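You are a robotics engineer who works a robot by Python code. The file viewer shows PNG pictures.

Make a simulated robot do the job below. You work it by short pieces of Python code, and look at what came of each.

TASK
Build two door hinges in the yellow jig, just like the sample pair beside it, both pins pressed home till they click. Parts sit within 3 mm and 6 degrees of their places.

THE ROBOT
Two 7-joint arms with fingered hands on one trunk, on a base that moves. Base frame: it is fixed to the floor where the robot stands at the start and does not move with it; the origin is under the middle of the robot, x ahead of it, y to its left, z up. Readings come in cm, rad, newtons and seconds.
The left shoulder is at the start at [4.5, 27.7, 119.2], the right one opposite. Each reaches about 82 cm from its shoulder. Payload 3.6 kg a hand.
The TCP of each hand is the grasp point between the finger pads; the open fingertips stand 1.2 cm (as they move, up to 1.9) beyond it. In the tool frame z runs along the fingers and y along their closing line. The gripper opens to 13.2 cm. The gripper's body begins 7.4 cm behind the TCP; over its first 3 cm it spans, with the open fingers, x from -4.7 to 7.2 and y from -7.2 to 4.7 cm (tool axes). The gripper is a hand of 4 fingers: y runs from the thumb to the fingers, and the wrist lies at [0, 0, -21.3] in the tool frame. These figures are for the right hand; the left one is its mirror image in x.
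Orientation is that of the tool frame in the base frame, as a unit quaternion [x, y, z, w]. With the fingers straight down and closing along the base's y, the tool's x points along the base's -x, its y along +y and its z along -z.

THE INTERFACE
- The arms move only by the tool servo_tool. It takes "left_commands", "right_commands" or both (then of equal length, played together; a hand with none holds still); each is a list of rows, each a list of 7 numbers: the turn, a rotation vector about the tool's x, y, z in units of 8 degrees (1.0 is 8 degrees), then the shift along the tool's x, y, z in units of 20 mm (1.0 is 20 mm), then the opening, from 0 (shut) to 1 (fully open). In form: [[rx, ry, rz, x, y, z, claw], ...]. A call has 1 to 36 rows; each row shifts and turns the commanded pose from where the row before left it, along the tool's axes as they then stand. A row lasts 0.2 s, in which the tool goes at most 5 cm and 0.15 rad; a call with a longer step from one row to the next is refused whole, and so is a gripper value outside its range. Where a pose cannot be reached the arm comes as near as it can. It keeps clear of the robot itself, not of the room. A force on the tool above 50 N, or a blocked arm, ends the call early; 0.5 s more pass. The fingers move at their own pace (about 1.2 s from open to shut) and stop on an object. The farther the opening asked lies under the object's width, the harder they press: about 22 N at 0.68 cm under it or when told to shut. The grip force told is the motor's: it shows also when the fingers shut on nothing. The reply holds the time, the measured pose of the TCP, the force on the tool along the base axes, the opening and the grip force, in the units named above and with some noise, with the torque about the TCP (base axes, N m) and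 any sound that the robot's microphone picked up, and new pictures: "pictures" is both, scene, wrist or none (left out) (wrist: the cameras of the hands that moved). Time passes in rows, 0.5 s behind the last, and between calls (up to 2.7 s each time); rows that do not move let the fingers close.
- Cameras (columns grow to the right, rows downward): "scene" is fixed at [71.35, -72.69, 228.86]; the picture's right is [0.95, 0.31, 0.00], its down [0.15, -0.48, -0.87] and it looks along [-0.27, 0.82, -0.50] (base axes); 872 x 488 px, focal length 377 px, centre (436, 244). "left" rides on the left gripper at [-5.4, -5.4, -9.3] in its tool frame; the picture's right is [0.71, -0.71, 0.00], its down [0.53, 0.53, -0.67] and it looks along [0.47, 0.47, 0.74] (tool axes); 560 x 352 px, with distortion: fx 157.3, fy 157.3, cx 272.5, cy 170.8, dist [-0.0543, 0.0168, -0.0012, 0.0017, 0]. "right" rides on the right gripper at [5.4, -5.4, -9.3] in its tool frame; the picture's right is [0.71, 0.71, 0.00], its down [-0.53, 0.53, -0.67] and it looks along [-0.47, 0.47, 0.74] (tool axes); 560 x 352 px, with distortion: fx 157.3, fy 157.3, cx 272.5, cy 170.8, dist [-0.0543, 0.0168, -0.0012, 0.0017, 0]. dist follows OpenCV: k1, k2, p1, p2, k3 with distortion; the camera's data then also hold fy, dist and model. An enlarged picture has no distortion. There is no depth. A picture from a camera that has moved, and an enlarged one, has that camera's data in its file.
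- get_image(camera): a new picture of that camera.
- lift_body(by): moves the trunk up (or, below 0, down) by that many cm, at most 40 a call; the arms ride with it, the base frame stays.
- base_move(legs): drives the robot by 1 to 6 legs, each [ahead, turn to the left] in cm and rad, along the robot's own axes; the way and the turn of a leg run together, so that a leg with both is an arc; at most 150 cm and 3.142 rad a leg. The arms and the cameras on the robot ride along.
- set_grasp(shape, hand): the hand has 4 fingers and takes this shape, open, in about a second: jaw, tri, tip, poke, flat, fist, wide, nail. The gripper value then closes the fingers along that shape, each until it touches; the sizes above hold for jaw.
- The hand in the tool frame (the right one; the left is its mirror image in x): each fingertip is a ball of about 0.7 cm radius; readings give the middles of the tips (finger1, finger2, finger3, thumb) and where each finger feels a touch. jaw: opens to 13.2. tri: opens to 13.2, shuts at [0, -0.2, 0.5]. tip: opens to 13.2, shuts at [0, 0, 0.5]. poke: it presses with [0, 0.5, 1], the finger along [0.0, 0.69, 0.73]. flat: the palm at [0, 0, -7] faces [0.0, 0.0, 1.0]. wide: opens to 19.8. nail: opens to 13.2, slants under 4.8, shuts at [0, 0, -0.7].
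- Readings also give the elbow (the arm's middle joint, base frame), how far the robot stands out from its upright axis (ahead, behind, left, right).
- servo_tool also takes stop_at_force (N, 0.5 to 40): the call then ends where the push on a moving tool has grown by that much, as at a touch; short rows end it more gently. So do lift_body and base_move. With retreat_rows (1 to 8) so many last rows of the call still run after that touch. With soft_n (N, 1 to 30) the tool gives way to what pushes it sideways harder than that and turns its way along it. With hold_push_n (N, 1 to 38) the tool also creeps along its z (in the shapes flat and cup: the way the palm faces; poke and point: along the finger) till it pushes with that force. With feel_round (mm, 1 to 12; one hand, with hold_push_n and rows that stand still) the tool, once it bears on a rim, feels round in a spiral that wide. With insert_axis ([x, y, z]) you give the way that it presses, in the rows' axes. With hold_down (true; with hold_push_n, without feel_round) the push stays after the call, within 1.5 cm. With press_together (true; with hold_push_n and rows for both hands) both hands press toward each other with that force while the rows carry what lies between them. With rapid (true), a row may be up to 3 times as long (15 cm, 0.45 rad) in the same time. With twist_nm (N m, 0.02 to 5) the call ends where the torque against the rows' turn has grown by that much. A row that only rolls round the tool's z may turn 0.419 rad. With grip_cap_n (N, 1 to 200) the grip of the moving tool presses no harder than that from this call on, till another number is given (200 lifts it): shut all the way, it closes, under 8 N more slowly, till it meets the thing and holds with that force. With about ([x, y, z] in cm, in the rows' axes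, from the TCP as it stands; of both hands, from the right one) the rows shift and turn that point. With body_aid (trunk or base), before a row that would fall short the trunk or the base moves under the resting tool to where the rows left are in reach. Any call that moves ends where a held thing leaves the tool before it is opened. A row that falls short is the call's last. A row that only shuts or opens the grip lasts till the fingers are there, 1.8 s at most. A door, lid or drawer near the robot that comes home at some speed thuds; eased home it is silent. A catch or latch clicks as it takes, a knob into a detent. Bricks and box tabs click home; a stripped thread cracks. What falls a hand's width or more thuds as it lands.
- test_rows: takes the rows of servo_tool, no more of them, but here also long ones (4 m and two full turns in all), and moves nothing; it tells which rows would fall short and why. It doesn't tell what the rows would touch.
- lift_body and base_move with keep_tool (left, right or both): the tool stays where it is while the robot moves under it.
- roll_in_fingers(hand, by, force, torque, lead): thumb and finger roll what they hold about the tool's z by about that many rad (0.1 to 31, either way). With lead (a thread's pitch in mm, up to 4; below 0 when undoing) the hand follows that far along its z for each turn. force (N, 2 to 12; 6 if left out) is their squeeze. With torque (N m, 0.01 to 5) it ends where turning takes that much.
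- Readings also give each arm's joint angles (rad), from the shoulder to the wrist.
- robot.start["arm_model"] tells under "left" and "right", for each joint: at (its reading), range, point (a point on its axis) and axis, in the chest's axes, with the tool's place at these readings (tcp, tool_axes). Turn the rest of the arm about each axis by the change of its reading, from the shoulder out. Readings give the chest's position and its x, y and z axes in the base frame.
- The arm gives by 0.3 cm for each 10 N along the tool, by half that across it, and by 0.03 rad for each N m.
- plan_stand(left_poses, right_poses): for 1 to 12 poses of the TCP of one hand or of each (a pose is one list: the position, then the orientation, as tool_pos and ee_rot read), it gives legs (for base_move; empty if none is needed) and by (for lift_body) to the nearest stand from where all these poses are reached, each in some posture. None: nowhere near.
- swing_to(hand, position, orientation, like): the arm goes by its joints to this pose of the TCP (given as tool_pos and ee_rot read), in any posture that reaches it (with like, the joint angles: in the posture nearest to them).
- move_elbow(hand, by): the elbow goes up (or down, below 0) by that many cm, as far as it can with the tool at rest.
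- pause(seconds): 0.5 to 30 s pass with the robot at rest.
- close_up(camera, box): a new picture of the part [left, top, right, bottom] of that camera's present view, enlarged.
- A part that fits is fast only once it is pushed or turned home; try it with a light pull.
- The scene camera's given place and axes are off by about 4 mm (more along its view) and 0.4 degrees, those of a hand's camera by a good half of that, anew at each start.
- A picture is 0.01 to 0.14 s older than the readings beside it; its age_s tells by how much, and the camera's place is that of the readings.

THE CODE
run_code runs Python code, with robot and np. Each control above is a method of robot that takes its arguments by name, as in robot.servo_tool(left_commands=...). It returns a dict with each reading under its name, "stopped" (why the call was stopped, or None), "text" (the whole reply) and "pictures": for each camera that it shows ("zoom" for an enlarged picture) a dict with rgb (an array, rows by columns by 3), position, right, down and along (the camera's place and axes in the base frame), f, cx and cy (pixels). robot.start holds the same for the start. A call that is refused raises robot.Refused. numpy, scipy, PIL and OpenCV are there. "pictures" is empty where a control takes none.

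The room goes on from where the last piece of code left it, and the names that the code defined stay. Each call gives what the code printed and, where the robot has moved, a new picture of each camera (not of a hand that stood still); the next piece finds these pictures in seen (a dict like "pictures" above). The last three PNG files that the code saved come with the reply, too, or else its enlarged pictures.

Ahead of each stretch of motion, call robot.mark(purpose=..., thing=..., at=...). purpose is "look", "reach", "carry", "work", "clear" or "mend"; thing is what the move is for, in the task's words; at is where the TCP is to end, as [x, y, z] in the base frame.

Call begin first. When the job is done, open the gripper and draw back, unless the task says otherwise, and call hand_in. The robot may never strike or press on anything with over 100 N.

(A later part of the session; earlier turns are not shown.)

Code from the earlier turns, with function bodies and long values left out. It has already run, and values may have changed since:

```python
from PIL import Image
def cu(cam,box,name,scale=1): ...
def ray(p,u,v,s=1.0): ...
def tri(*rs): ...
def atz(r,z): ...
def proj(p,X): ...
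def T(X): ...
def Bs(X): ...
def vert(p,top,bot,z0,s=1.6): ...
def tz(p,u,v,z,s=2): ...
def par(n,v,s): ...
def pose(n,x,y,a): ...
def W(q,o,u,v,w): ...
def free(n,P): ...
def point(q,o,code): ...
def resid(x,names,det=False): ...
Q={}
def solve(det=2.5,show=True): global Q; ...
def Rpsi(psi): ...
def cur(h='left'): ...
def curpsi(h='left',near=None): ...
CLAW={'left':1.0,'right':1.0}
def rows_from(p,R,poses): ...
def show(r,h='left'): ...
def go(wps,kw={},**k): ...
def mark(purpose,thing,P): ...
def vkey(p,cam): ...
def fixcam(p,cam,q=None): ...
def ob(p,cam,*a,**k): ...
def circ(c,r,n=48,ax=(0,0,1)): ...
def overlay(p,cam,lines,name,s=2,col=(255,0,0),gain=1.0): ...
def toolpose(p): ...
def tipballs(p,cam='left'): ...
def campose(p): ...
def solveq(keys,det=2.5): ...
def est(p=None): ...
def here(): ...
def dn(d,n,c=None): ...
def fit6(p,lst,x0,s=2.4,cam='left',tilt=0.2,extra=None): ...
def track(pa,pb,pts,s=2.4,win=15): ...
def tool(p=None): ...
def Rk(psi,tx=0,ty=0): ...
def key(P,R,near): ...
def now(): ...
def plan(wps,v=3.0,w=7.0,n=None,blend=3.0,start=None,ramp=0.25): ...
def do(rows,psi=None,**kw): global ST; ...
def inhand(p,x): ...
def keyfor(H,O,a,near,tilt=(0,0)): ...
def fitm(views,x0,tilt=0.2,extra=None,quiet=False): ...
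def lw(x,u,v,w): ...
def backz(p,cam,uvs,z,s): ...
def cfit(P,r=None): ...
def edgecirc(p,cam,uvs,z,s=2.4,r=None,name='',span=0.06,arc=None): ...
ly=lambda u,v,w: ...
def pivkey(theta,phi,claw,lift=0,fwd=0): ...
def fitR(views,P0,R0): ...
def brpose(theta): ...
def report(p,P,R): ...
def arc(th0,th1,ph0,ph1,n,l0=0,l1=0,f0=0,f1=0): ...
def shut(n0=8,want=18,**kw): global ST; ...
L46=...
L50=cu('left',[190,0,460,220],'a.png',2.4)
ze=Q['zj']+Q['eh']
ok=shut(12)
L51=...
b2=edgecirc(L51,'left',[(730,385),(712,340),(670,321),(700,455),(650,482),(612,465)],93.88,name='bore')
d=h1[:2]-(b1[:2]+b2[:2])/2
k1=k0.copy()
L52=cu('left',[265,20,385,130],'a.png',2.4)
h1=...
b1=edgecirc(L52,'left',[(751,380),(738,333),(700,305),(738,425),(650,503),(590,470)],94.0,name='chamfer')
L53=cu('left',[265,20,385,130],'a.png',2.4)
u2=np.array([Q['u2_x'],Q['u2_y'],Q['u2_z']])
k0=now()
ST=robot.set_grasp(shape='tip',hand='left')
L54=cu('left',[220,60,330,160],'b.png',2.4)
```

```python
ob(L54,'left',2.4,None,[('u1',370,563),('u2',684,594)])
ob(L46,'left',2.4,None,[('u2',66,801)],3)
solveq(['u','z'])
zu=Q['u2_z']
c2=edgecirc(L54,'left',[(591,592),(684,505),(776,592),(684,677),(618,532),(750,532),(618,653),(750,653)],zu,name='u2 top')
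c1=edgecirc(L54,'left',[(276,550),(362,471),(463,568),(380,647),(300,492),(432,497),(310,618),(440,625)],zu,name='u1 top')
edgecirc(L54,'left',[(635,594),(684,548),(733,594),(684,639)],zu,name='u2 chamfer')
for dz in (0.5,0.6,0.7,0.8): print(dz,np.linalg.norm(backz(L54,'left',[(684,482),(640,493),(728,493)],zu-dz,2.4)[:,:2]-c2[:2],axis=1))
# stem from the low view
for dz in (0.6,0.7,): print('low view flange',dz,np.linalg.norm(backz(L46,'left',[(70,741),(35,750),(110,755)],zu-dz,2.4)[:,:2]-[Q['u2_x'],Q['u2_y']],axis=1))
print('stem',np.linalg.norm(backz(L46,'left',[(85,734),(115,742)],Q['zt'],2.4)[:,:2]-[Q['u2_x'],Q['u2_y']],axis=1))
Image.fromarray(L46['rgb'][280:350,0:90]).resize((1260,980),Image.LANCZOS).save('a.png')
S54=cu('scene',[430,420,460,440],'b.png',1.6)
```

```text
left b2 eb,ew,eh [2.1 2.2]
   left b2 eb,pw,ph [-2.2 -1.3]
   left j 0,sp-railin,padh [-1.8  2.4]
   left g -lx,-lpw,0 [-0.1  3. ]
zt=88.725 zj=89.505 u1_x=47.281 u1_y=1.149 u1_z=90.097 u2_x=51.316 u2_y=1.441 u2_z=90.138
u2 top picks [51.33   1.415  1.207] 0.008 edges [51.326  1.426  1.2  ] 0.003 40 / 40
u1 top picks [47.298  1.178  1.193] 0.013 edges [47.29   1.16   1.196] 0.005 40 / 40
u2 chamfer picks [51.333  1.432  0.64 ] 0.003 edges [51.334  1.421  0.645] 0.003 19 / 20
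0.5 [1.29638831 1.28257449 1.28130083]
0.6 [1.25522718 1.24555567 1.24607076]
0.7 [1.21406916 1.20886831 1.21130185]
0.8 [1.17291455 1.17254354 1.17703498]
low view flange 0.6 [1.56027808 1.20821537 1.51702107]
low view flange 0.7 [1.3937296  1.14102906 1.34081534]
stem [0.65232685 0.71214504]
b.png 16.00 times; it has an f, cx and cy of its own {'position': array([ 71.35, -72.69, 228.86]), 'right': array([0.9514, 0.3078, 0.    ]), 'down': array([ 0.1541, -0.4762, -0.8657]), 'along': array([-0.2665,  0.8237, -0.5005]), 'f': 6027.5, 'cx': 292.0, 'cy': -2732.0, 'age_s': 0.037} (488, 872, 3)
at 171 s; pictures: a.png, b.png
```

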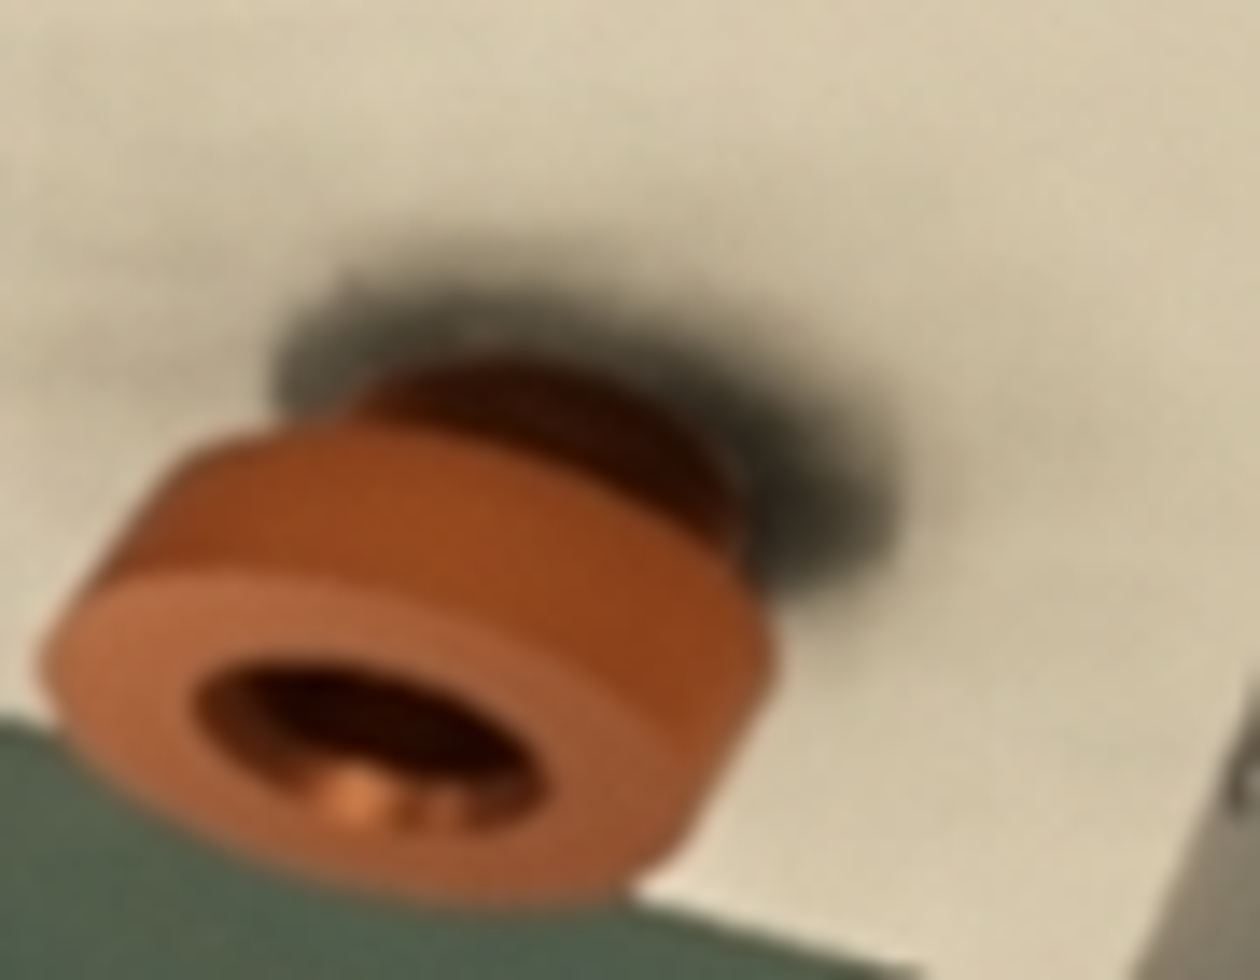

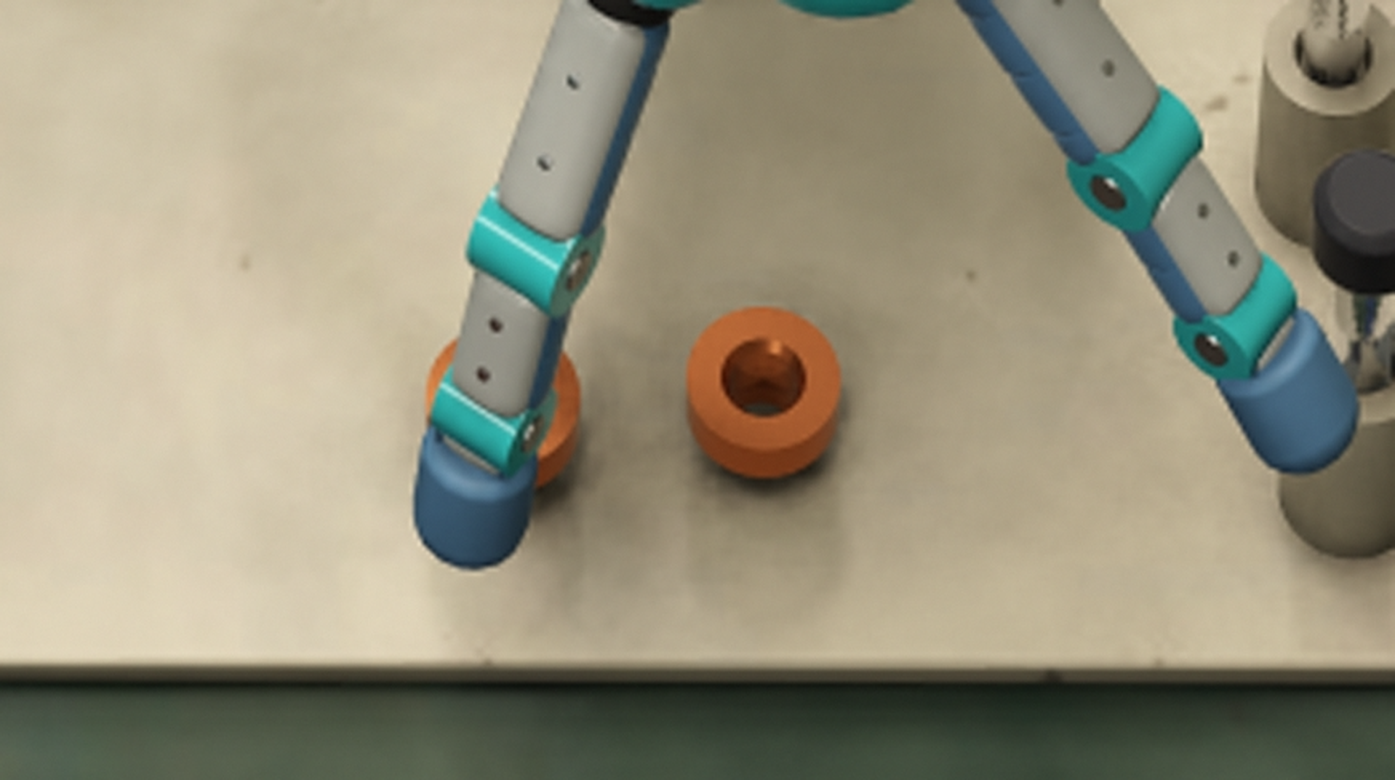

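```python
do(plan([(c2[0],c2[1],zu+2.5,145,0.32),(c2[0],c2[1],zu+0.2,145,0.28)],v=1.1,blend=0.5),145,stop_at_force=4)
L55=cu('left',[235,130,315,195],'a.png',2.4);overlay(L55,'left',[],'a.png',2.4,gain=1.3)
```

```text
t 173.6 stopped: None | pos [51.4   1.27 90.29] psi 145.16 lean [ 0.05 -0.15] F [-0.57  0.18  0.6 ] M [ 0.   -0.02 -0.02] w 3.54 g 0.0
   tips [[-9.61, -0.02, -0.99], [0.1, 2.56, 0.61], [9.2, 0.04, -0.57], [0.0, -2.52, 0.55]] j [1.239, 0.754, -1.203, 1.611, -1.742, 1.517, 2.358] elbow [32.36, 41.05, 113.96]
   > left joints allow a turn about the tool's z of: [5.236, -0.873]
   now [ 51.28   1.39  90.32 145.05   0.28  -0.02  -0.06]
a.png 5.35 times; it has an f, cx and cy of its own {'position': array([44.79, 23.81, 99.62]), 'right': array([0.8831, 0.4692, 0.0009]), 'down': array([ 0.3483, -0.6569,  0.6688]), 'along': array([ 0.3144, -0.5903, -0.7435]), 'f': 841.0, 'cx': 266.9, 'cy': 219.4, 'age_s': 0.018} (350, 560, 3)
at 174 s; pictures: scene, left, a.png
```

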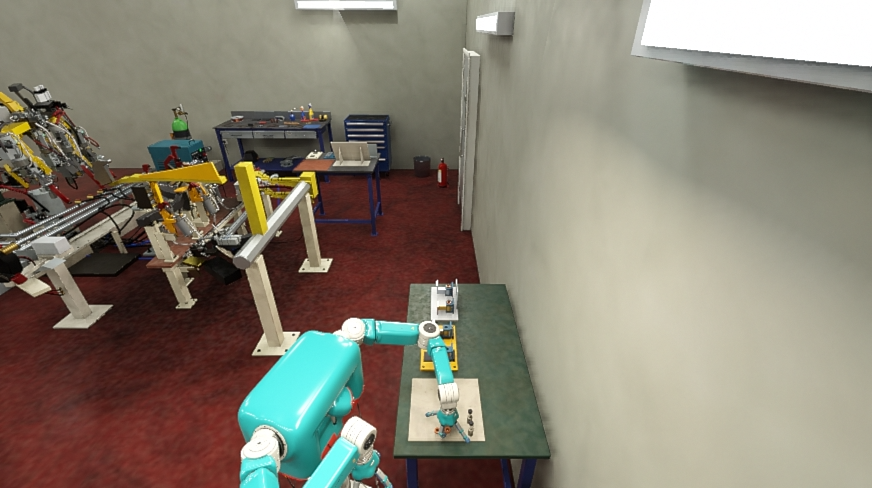

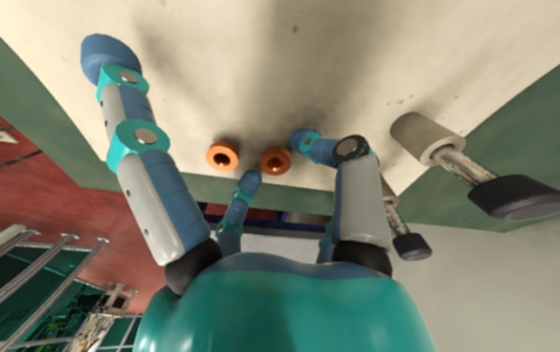

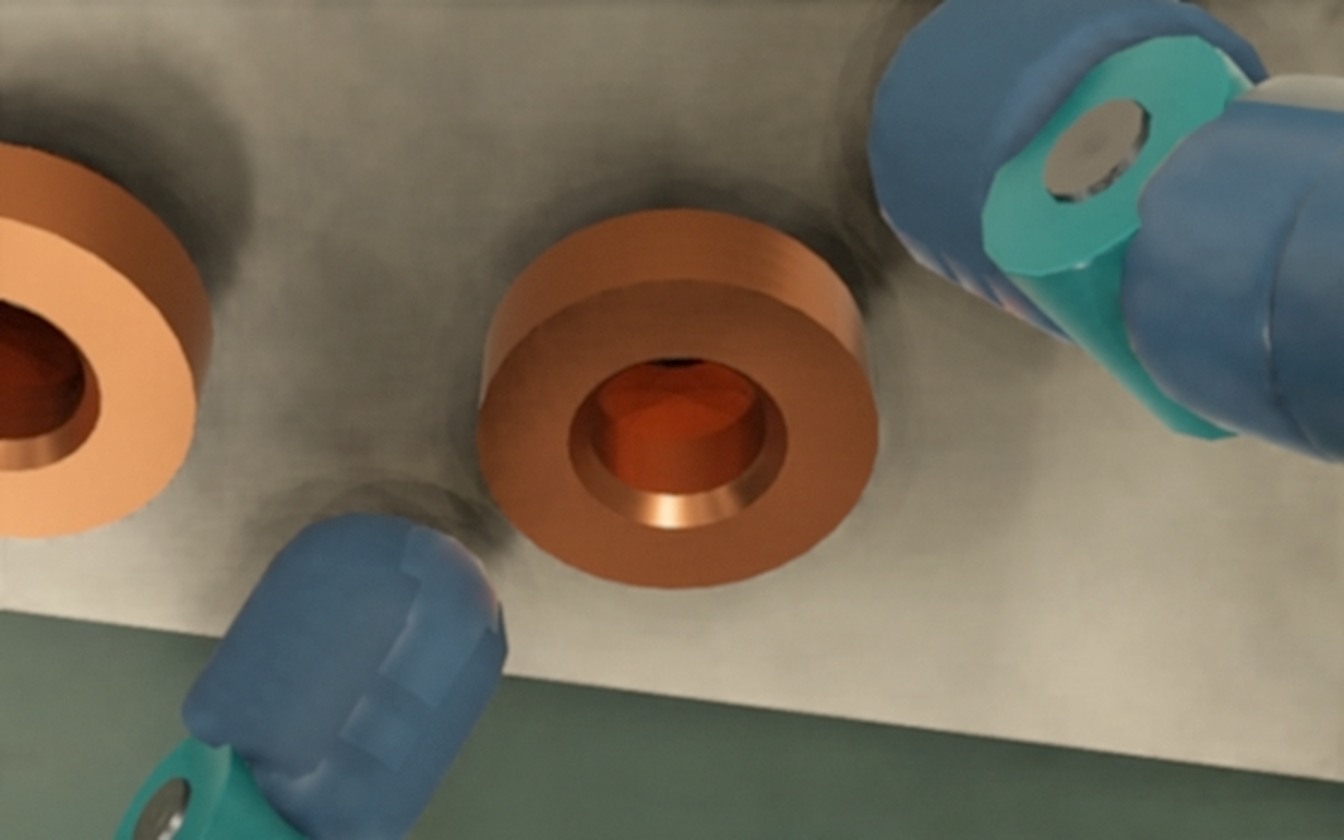

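```python
print(now()); print(Q)
print(ST['text'])
```

```text
[ 51.27936191   1.38589018  90.32397962 145.05403899   0.28        -0.02038394  -0.05679225]
{'scenet0': np.float64(0.12598781936043182), 'scener0': np.float64(-0.000711178771790417), 'scenet1': np.float64(0.13676642774960146), 'scener1': np.float64(0.007579732684189949), 'scenet2': np.float64(0.2673455973130078), 'scener2': np.float64(0.0009406660043058643), 'leftt0': np.float64(-0.20938369855193378), 'leftr0': np.float64(0.0003852593735101966), 'leftt1': np.float64(-0.2244539853913368), 'leftr1': np.float64(0.0013489433556773994), 'leftt2': np.float64(0.09757395797676614), 'leftr2': np.float64(-0.00021318310026745738), 'rightt0': np.float64(0.02169802059668203), 'rightr0': np.float64(0.00033762839125854534), 'rightt1': np.float64(0.011158943643566335), 'rightr1': np.float64(-0.0014461579975749259), 'rightt2': np.float64(0.014902966854598597), 'rightr2': np.float64(-0.0025915887504599166), 'ef': np.float64(1.7449876993592985), 'eb': np.float64(2.027799709522097), 'pt': np.float64(0.7519709341036657), 'ew': np.float64(1.7731624777970643), 'pw': np.float64(2.7733743983304406), 'ph': np.float64(6.90850870001322), 'eh': np.float64(5.490213252271384), 'et': np.float64(0.7245352036353995), 'padh': np.float64(0.6912739147967095), 'padl': np.float64(9.309200340729907), 'padw': np.float64(2.952468078309368), 'railin': np.float64(1.8515946659722913), 'raill': np.float64(3.7562925798484152), 'stopx': np.float64(4.729941116075699), 'stopt': np.float64(1.077886056276925), 'stoph': np.float64(2.0866660491850015), 'stopw': np.float64(2.954489336847936), 'sp': np.float64(14.997287960295772), 'lbr': np.float64(1.4), 'lbh': np.float64(3.742738865651891), 'lah': np.float64(2.862193321440108), 'lat': np.float64(0.5420827394007042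), 'lx': np.float64(6.036548222418699), 'lpt': np.float64(0.719062620394073), 'lph': np.float64(5.723432220255451), 'lpw': np.float64(4.782360106576904), 'zt': np.float64(88.72485643144982), 'zj': np.float64(89.50517399969426), 'jx': np.float64(50.30972383179085), 'jy': np.float64(39.685474492644126), 'ja': np.float64(-0.007175462191603512), 'b1x': np.float64(55.20744850789582), 'b1y': np.float64(6.988837619332752), 'b1a': np.float64(3.09867884128839), 'b2x': np.float64(43.86505729688418), 'b2y': np.float64(20.753551297877102), 'b2a': np.float64(-2.101402543552687), 'gx': np.float64(58.31956218567652), 'gy': np.float64(19.384489322761336), 'ga': np.float64(1.3975100753890324), 'sx': np.float64(48.354941391020596), 'sy': np.float64(8.124475565323158), 'sa': np.float64(0.3822825934476291), 'u1_x': np.float64(47.28102940155578), 'u1_y': np.float64(1.148847978646898), 'u1_z': np.float64(90.09683069607895), 'u2_x': np.float64(51.31581807643466), 'u2_y': np.float64(1.4406098441474533), 'u2_z': np.float64(90.13759835185888), 'p1_x': np.float64(60.3361030551364), 'p1_y': np.float64(0.40770337690979086), 'p1_z': np.float64(95.81512095295398), 'p2_x': np.float64(60.52825951504822), 'p2_y': np.float64(5.775761286963897), 'p2_z': np.float64(95.59356838287772), 'v0_0': np.float64(-0.00017982375995282473), 'v0_1': np.float64(0.002100148255431583), 'v0_2': np.float64(-0.00026940044952774016), 'v1_0': np.float64(-0.057172822748801304), 'v1_1': np.float64(-0.050972040315402256), 'v1_2': np.float64(0.06350893223605049), 'v2_0': np.float64(-0.07281593677647467), 'v2_1': np.float64(-0.05730637714126), 'v2_2': np.float64(-0.05384413850067955), 'k1_x': np.float64(52.00938765644022), 'k1_y': np.float64(18.20220796236601), 'k1_z': np.float64(89.60984516393654), 'k2_x': np.float64(51.941086637394136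), 'k2_y': np.float64(13.42360562491326), 'k2_z': np.float64(89.59716033464181), 'c1_x': np.float64(36.14058825431799), 'c1_y': np.float64(27.730806337437823), 'c1_z': np.float64(88.628411412025), 'bolt_x': np.float64(41.05776315327065), 'bolt_y': np.float64(33.64588295620331), 'bolt_z': np.float64(89.88930758570429), 'v3_0': np.float64(-0.0006981210170115414), 'v3_1': np.float64(-0.02471905554200833), 'v3_2': np.float64(-0.09153484684403548), 'v4_0': np.float64(0.023810468989122712), 'v4_1': np.float64(0.020023808402666203), 'v4_2': np.float64(0.007295727593649294), 'v5_0': np.float64(0.003952520599763049), 'v5_1': np.float64(0.11341953660236204), 'v5_2': np.float64(-0.006719147838285849), 'v6_0': np.float64(0.016877092319098754), 'v6_1': np.float64(0.02150821011370689), 'v6_2': np.float64(-0.04721875390616879), 'v7_0': np.float64(0.003659056854230149), 'v7_1': np.float64(0.006362118271149743), 'v7_2': np.float64(0.03775666484911139), 'v8_0': np.float64(0.032674973540338485), 'v8_1': np.float64(-0.04291238361189586), 'v8_2': np.float64(0.0004638651806645855), 'fx': np.float64(52.2157776878092), 'fy': np.float64(54.70702749801892), 'fa': np.float64(-0.007493196147598315), 'fz': np.float64(89.50466725834158), 'v9_0': np.float64(-0.05706374956293573), 'v9_1': np.float64(0.13640171409395177), 'v9_2': np.float64(0.05643235204973849), 'v10_0': np.float64(0.011044789357008911), 'v10_1': np.float64(0.04165779084708405), 'v10_2': np.float64(-0.03433846787346193), 'v11_0': np.float64(0.04002035662430217), 'v11_1': np.float64(-0.04375324019583126), 'v11_2': np.float64(-0.04718744272775924), 'yx': np.float64(45.309841177154325), 'yy': np.float64(22.964052685417634), 'ya': np.float64(-1.7850850961253433), 'v12_0': np.float64(0.0800976533089131), 'v12_1': np.float64(0.020144230692391654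), 'v12_2': np.float64(0.029633842754988746), 'v13_0': np.float64(0.12214738037805592), 'v13_1': np.float64(-0.050598334576395496), 'v13_2': np.float64(0.008572748385963537), 'v14_0': np.float64(-0.05194773574512562), 'v14_1': np.float64(0.0016182048669716477), 'v14_2': np.float64(-0.021707848448461926), 'nx': np.float64(52.14801172525643), 'ny': np.float64(39.634853449690574), 'na': np.float64(-0.008723890973909144), 'nz': np.float64(89.50596081002764), 'v15_0': np.float64(-0.021768267660925458), 'v15_1': np.float64(0.03867536019184263), 'v15_2': np.float64(-0.0253130210029959), 'v16_0': np.float64(0.03964669995769375), 'v16_1': np.float64(-0.03167031071636262), 'v16_2': np.float64(0.12319551449513395), 'v17_0': np.float64(-0.05424548062991586), 'v17_1': np.float64(-0.03412398129032697), 'v17_2': np.float64(0.005988144922110256), 'v18_0': np.float64(-0.03665870616734681), 'v18_1': np.float64(-0.006665162416761066), 'v18_2': np.float64(-0.002190896516635577)}
clock: 173.6
left_tool_pos: [48.51, 17.03, 90.29]
left_ee_rot: [0.989, -0.147, 0.001, 0.001]
left_ft_force: [-0.6, 0.0, 0.6]
left_torque: [0.01, -0.02, -0.02]
left_gripper_width: 3.54
left_grasp_force: 0.0
left_shape: tip
left_fingertips: [[-9.61, -0.02, -0.99], [0.1, 2.56, 0.61], [9.2, 0.04, -0.57], [0.0, -2.52, 0.55]]
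left_joint angles: [1.239, 0.754, -1.203, 1.611, -1.742, 1.517, 2.358]
left_elbow: [32.36, 41.05, 113.96]
right_tool_pos: [35.03, -22.0, 116.17]
right_ee_rot: [0.0, 1.0, 0.001, -0.001]
right_ft_force: [-0.5, 0.1, 0.3]
right_torque: [-0.02, 0.0, 0.01]
right_gripper_width: 13.16
right_grasp_force: 0.0
right_shape: jaw
right_fingertips: [[7.18, 0.01, 0.52], [0.03, 7.16, 0.51], [-7.2, 0.0, 0.54], [0.01, -7.28, 0.52]]
right_joint angles: [1.688, 1.204, -1.019, 2.072, 2.047, -1.789, -0.246]
right_elbow: [25.59, -48.33, 130.05]
left joints allow a turn about the tool's z of: [5.236, -0.873]
trunk travel left (down, up): [-45.6, 22.0]
robot x, y, heading: [-0.12, 0.27, 0.004]
stands out: [58.4, 25.0, 47.6, 54.8]
chest position: [0.53, 0.01, 117.85]
chest axes: [[0.9998, -0.0001, -0.0204], [0.0001, 1.0, 0.0], [0.0204, 0.0, 0.9998]]
at 174 s; pictures: none, as the robot has not moved
```

```python
L56=robot.get_image(camera='left')['pictures']['left']
overlay(L56,'left',[],'a.png',2.4,gain=1.4)
```

```text
at 174 s; pictures: a.png
```

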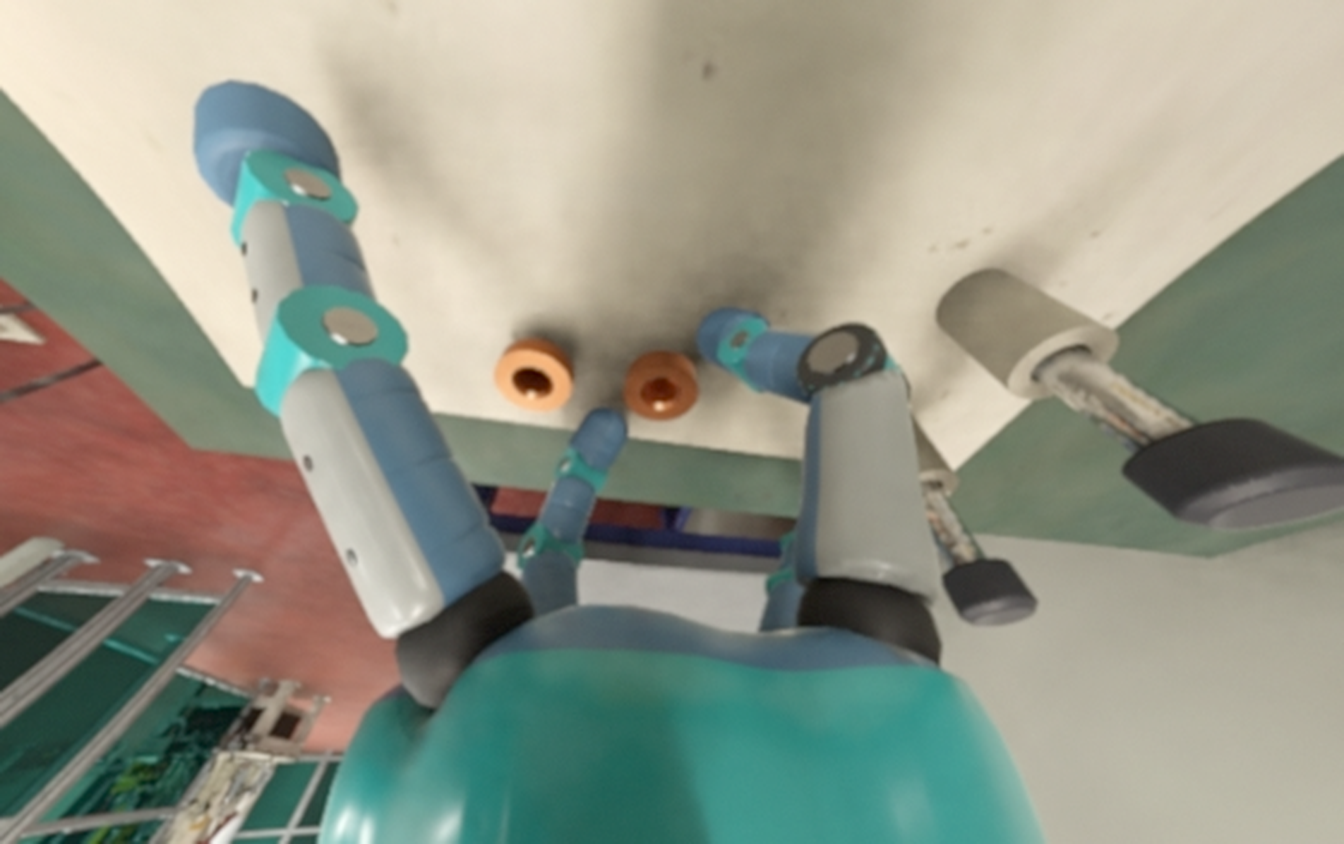

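```python
ok=shut(3,want=8,grip_cap_n=10)
print(ok, now())
L57=cu('left',[235,130,315,195],'a.png',2.4)
```

```text
t 175.5 stopped: None | pos [51.4   1.27 90.3 ] psi 145.16 lean [ 0.05 -0.15] F [ 0.31  0.32 -0.1 ] M [ 0.02 -0.02  0.02] w 1.72 g 9.9
   tips [[-8.09, 0.04, 0.06], [-0.01, 1.64, 0.51], [8.27, -0.03, 0.1], [0.02, -1.59, 0.55]] j [1.239, 0.754, -1.203, 1.611, -1.742, 1.517, 2.358] elbow [32.36, 41.05, 113.96]
   > left_mean force: [-0.1, -0.07, 0.04]
   > left_touch: [-, [-0.04, 1.25, 0.46], -, [-0.01, -1.22, 0.52]]
   > right_mean force: [0.23, 0.0, 0.13]
   > left joints allow a turn about the tool's z of: [5.236, -0.873]
True [ 51.26978967   1.38768472  90.33500446 145.04550355   0.          -0.02707874  -0.06330416]
a.png 5.35 times; it has an f, cx and cy of its own {'position': array([44.78, 23.81, 99.63]), 'right': array([0.8832, 0.4691, 0.001 ]), 'down': array([ 0.3481, -0.6569,  0.6689]), 'along': array([ 0.3144, -0.5904, -0.7434]), 'f': 841.0, 'cx': 266.9, 'cy': 219.4, 'age_s': 0.018} (350, 560, 3)
at 176 s; pictures: scene, left, a.png
```

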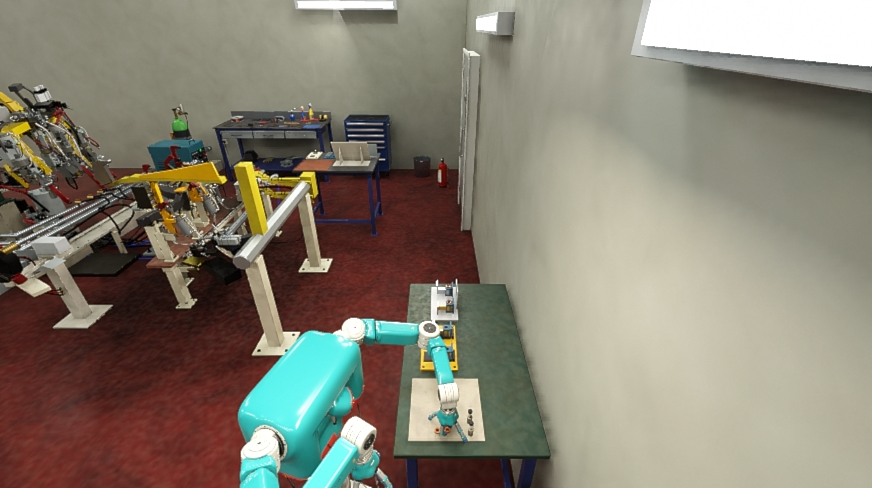

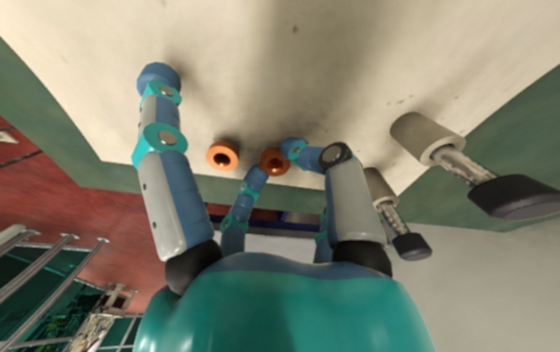

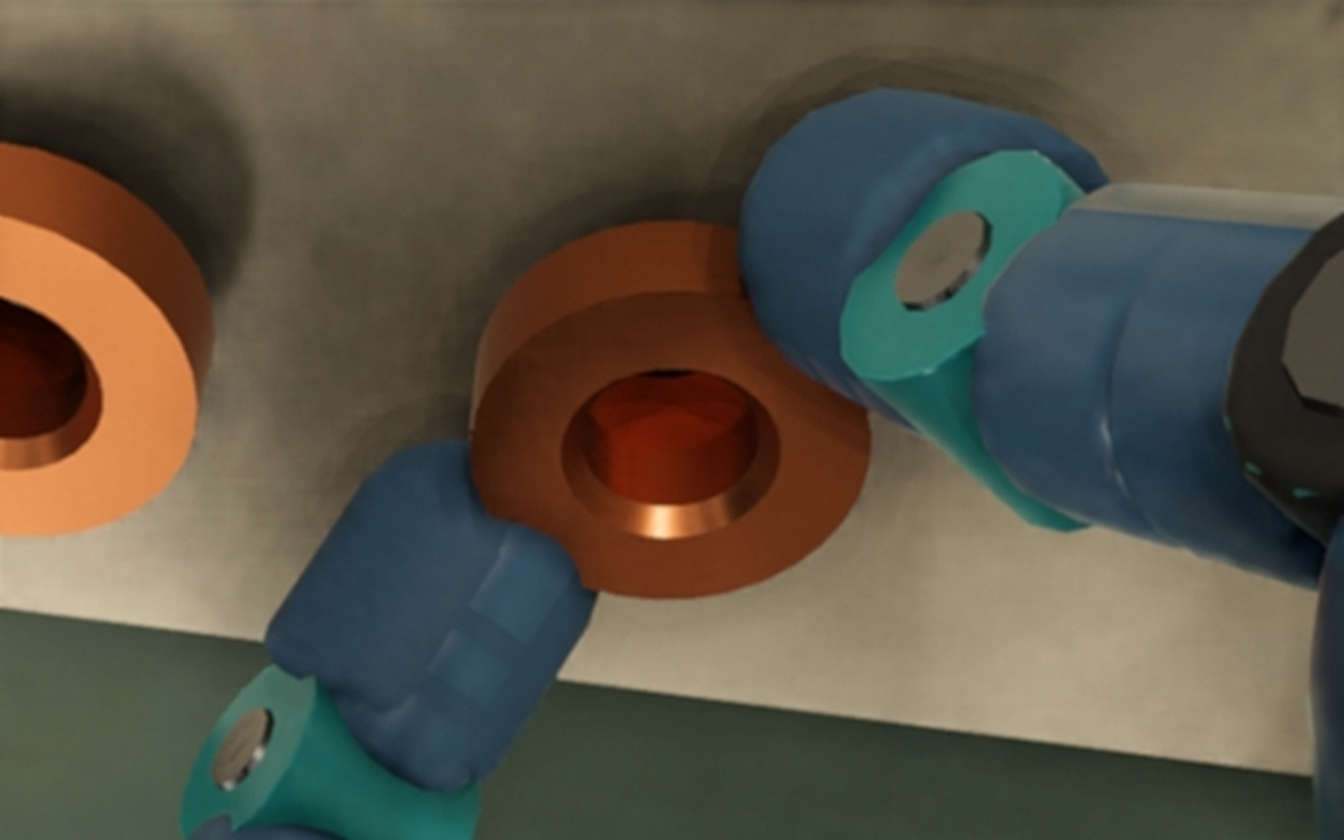

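```python
zb=90.13
c1=edgecirc(L57,'left',[(474,420),(505,360),(560,318),(640,294),(710,294),(868,450),(840,520),(780,570),(700,596),(630,596)],zb,name='outer')
c2=edgecirc(L57,'left',[(562,450),(585,400),(640,372),(720,374),(765,410),(778,455),(745,510),(665,538),(595,515)],zb,name='chamf')
P,R=tool(L57);print(P, R.inv().apply(np.array([c1[0],c1[1],zb])-P), R.inv().apply(np.array([c2[0],c2[1],zb])-P))
```

```text
outer picks [51.258  1.323  1.188] 0.004 edges [51.27   1.319  1.197] 0.004 49 / 50
chamf picks [51.262  1.321  0.655] 0.008 edges [51.271  1.316  0.659] 0.004 45 / 45
[51.26978967  1.38768472 90.33500446] [0.03910907 0.05622992 0.2050368 ] [0.0423703  0.05824587 0.20504014]
at 176 s; pictures: none, as the robot has not moved
```

```python
hb=np.array([0.041,0.057,0.205])
def kb(xy,ztop,psi,h=None,tilt=(0,0),c=0.0):
    h=hb if h is None else h
    P=np.array([xy[0],xy[1],ztop])-Rk(psi,*tilt).apply(h);return [*P,psi,c,*tilt]
ze=Q['fz']+Q['eh']
kh=kb((Q['fx'],Q['fy']),ze+1.4+1.2,193)
print(kh,ze)
k0=now()
wps=[[k0[0],k0[1],101.5,145,0],[51.8,30,102.5,175,0],[kh[0],kh[1],102,193,0],kh]
rows=plan(wps,v=3.2,blend=3.0)
print(len(rows)); print(robot.test_rows(left_commands=rows)['text'])
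mark('carry','bush (first) to the far bracket',kb((Q['fx'],Q['fy']),ze+1.1,193))
do(rows,psi=193)
L58=cu('left',[225,115,325,195],'a.png',2.4)
S58=cu('scene',[432,315,470,345],'b.png',1.6)
```

```text
[np.float64(52.163006305055404), np.float64(54.753343598483575), np.float64(97.79988051061298), 193, 0.0, 0, 0] 94.99488051061297
26
every row is in reach
left fingertips at the last pose, as now bent (base frame): [[25.9, 64.0, 97.6], [33.6, 66.8, 97.2], [39.9, 72.4, 97.6], [32.0, 69.5, 97.2]]
t 181.1 stopped: None | pos [52.08 54.75 97.71] psi 193.03 lean [-0.   -0.11] F [ 0.01 -0.63  0.  ] M [0.03 0.01 0.05] w 1.72 g 10.0
   tips [[-7.58, 0.02, 0.43], [-0.01, 1.64, 0.51], [8.47, 0.01, 0.0], [0.02, -1.59, 0.55]] j [0.752, 1.874, -1.108, 1.415, -1.196, 1.267, 1.843] elbow [6.77, 58.12, 126.86]
   > left_touch: [-, [0.0, 1.15, 0.45], -, [-0.02, -1.19, 0.44]]
   > left joints allow a turn about the tool's z of: [4.712, -1.047]
   now [ 52.17  54.78  97.72 192.91   0.    -0.06   0.19]
a.png 4.33 times; it has an f, cx and cy of its own {'position': array([ 25.44,  70.06, 107.04]), 'right': array([ 0.2446,  0.9696, -0.0027]), 'down': array([ 0.7231, -0.1806,  0.6668]), 'along': array([ 0.6459, -0.165 , -0.7453]), 'f': 681.3, 'cx': 269.4, 'cy': 244.3, 'age_s': 0.02} (350, 560, 3)
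b.png 16.00 times; it has an f, cx and cy of its own {'position': array([ 71.35, -72.69, 228.86]), 'right': array([0.9514, 0.3078, 0.    ]), 'down': array([ 0.1541, -0.4762, -0.8657]), 'along': array([-0.2665,  0.8237, -0.5005]), 'f': 6027.5, 'cx': 196.0, 'cy': -1132.0, 'age_s': 0.046} (488, 872, 3)
at 181 s; pictures: scene, left, a.png, b.png
```

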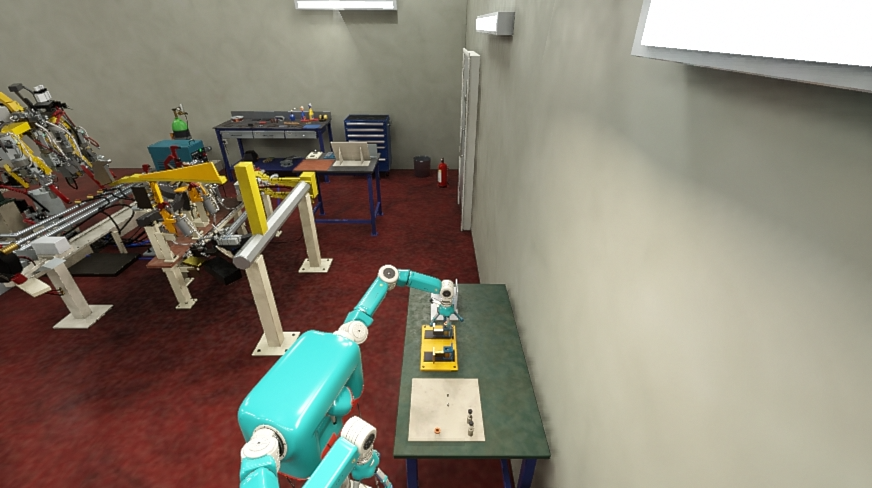

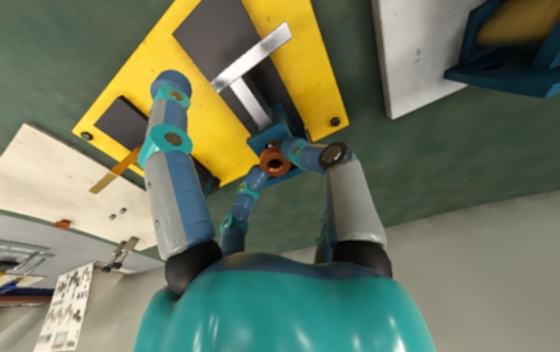

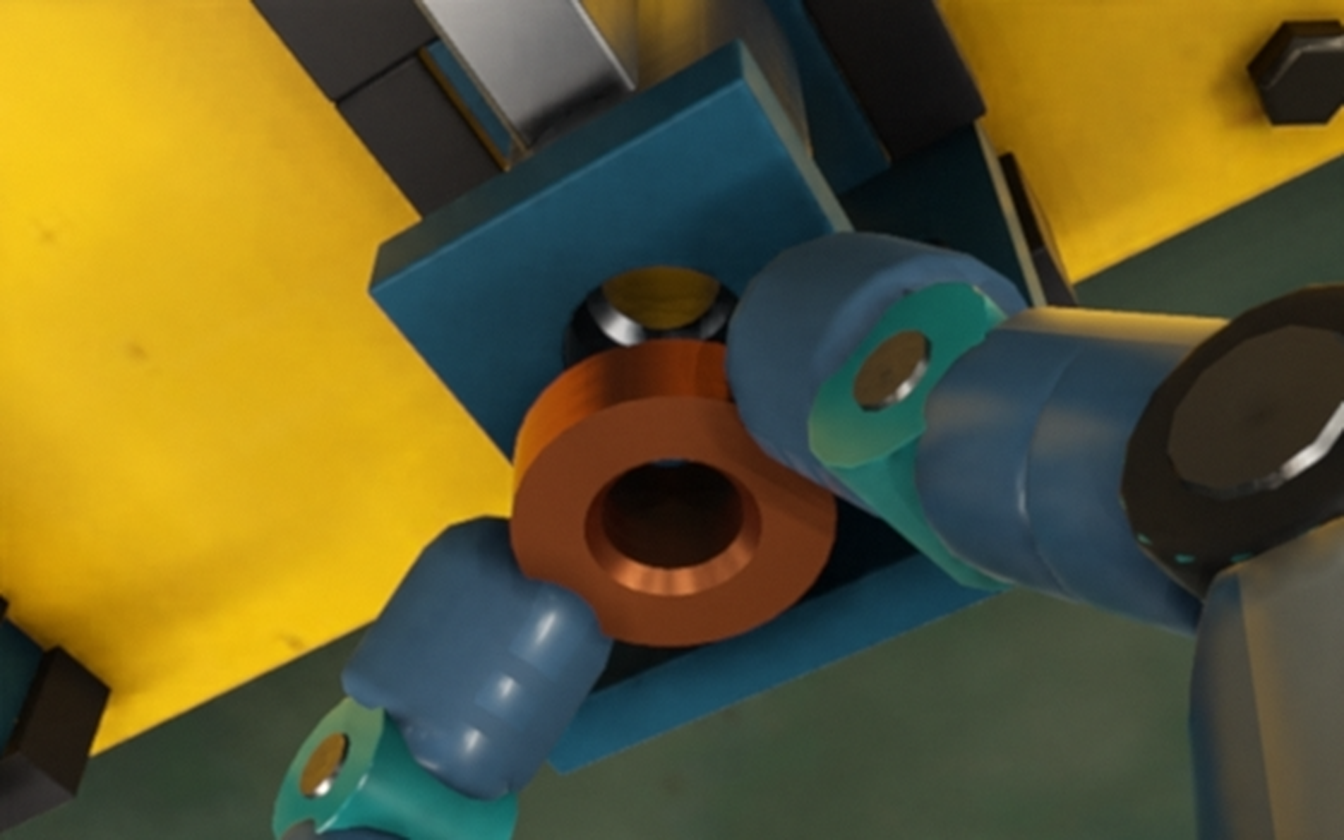

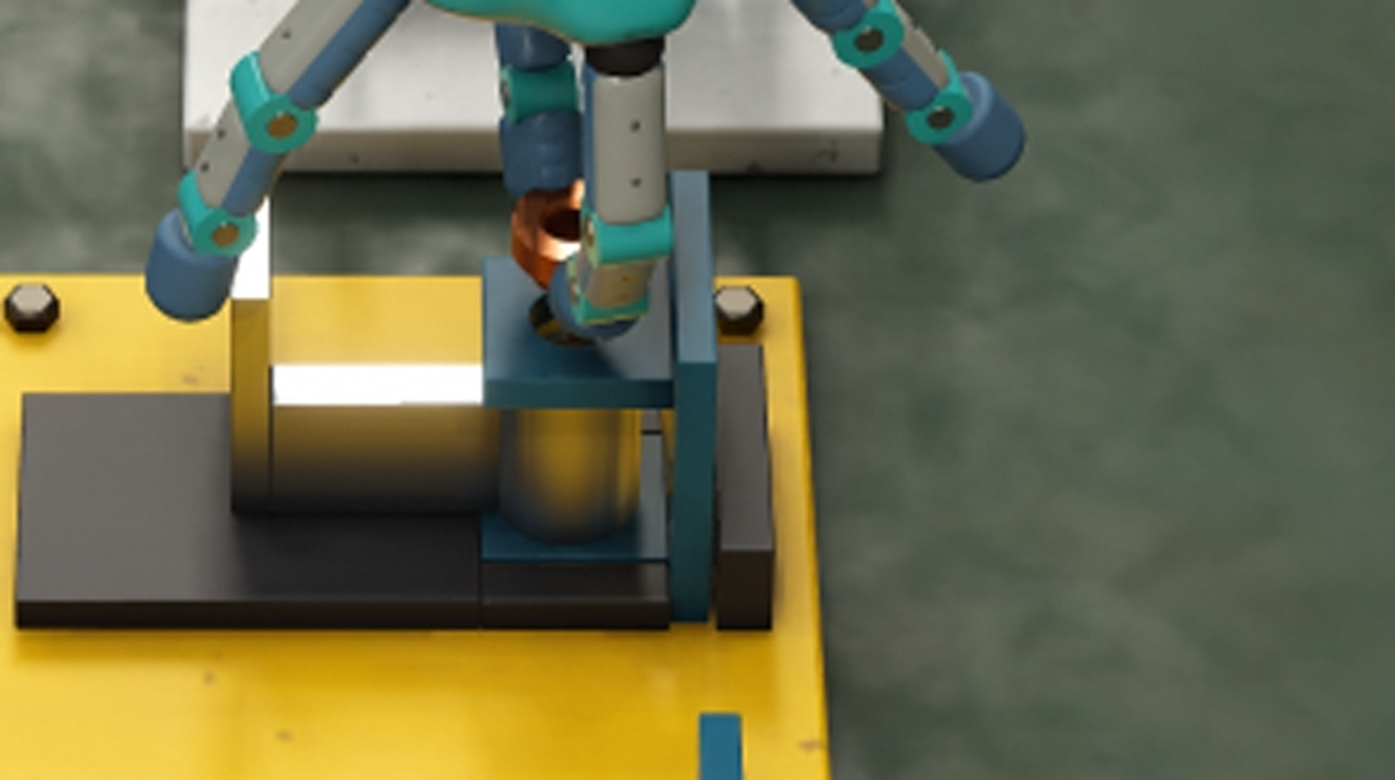

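```python
P,R=tool(L58);zb=(P+R.apply(hb))[2]
c1=edgecirc(L58,'left',[(512,520),(530,470),(580,420),(650,397),(715,398),(835,520),(815,580),(760,625),(690,646),(630,641)],zb,name='outer')
c2=edgecirc(L58,'left',[(586,525),(605,485),(650,462),(710,462),(750,492),(760,530),(735,572),(670,595),(610,572)],zb,name='chamf')
print(P, R.inv().apply(np.array([c1[0],c1[1],zb])-P), R.inv().apply(np.array([c2[0],c2[1],zb])-P))
ch=edgecirc(L58,'left',[(564,345),(580,305),(620,276),(660,266),(700,272),(728,290)],ze,name='hole')
ch2=edgecirc(L58,'left',[(564,345),(580,305),(620,276),(660,266),(700,272),(728,290)],ze,r=0.845,name='hole')
x=fitm([(L58,'left',2.4,2,[('(-ef,-ew,eh)',370,292),('(-ef,ew,eh)',745,80),('(-ef,-ew,eh-et)',378,247),('(-ef,ew,eh-et)',740,40),('(eb+pt,-pw,ph)',563,773)])],[Q['fx'],Q['fy'],Q['fz'],0],tilt=0.002)
print(backz(L58,'left',[(370,292),(745,80)],ze,2.4))
```

```text
outer picks [52.234 54.755  1.194] 0.007 edges [52.236 54.747  1.197] 0.006 48 / 50
chamf picks [52.228 54.756  0.646] 0.008 edges [52.241 54.744  0.654] 0.005 44 / 45
[52.17375778 54.7832256  97.7231662 ] [0.05318879 0.04863316 0.20495502] [0.05764904 0.05306489 0.20494098]
hole picks [52.297 54.624  0.835] 0.008 edges [52.313 54.613  0.856] 0.006 30 / 30
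hole picks [52.309 54.623  0.845] 0.007 edges [52.3   54.617  0.845] 0.006 30 / 30
origin [52.22  54.669 89.597] rx,ry,yaw [-0.01  0.03 -0.65] sd [0.02 0.02 0.04] [0.11 0.11 0.18] 
  res [-0.1 -0.2 -0.6 -0.1  1.2 -0.1 -0.1 -0.2 -0.4  0.6 -0.1  0.2]
[[50.50119889 52.86922727 94.99488051]
 [50.54327205 56.45100351 94.99488051]]
at 181 s; pictures: none, as the robot has not moved
```

```python
k=now();k1=k.copy();k1[1]-=0.085;k1[2]-=0.7;k1[5:]=0;k2=k1.copy();k2[2]-=0.85
rows=plan([k1],n=3)+dn(0.85,6)
do(rows,psi=193,stop_at_force=3)
L59=cu('left',[225,115,325,195],'a.png',2.4)
S59=cu('scene',[432,315,470,345],'b.png',1.6)
```

```text
t 183.3 stopped: None | pos [52.15 54.76 96.21] psi 192.92 lean [ 0.46 -0.02] F [-0.44 -0.7   1.3 ] M [0.01 0.01 0.  ] w 1.72 g 9.5
   tips [[-7.58, 0.02, 0.43], [-0.01, 1.64, 0.51], [8.47, 0.01, 0.0], [0.02, -1.59, 0.55]] j [0.731, 1.861, -1.121, 1.419, -1.199, 1.222, 1.847] elbow [7.01, 58.43, 126.42]
   > left_touch: [-, [-0.04, 1.13, 0.64], -, [0.02, -1.27, 0.54]]
   > left joints allow a turn about the tool's z of: [4.712, -1.047]
   now [ 52.23  54.67  96.28 193.     0.     0.    -0.37]
a.png 4.33 times; it has an f, cx and cy of its own {'position': array([ 25.44,  69.92, 105.54]), 'right': array([0.2431, 0.97  , 0.0034]), 'down': array([ 0.7174, -0.1822,  0.6724]), 'along': array([ 0.6528, -0.161 , -0.7402]), 'f': 681.3, 'cx': 269.4, 'cy': 244.3, 'age_s': 0.02} (350, 560, 3)
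b.png 16.00 times; it has an f, cx and cy of its own {'position': array([ 71.35, -72.69, 228.86]), 'right': array([0.9514, 0.3078, 0.    ]), 'down': array([ 0.1541, -0.4762, -0.8657]), 'along': array([-0.2665,  0.8237, -0.5005]), 'f': 6027.5, 'cx': 196.0, 'cy': -1132.0, 'age_s': 0.047} (488, 872, 3)
at 183 s; pictures: scene, left, a.png, b.png
```

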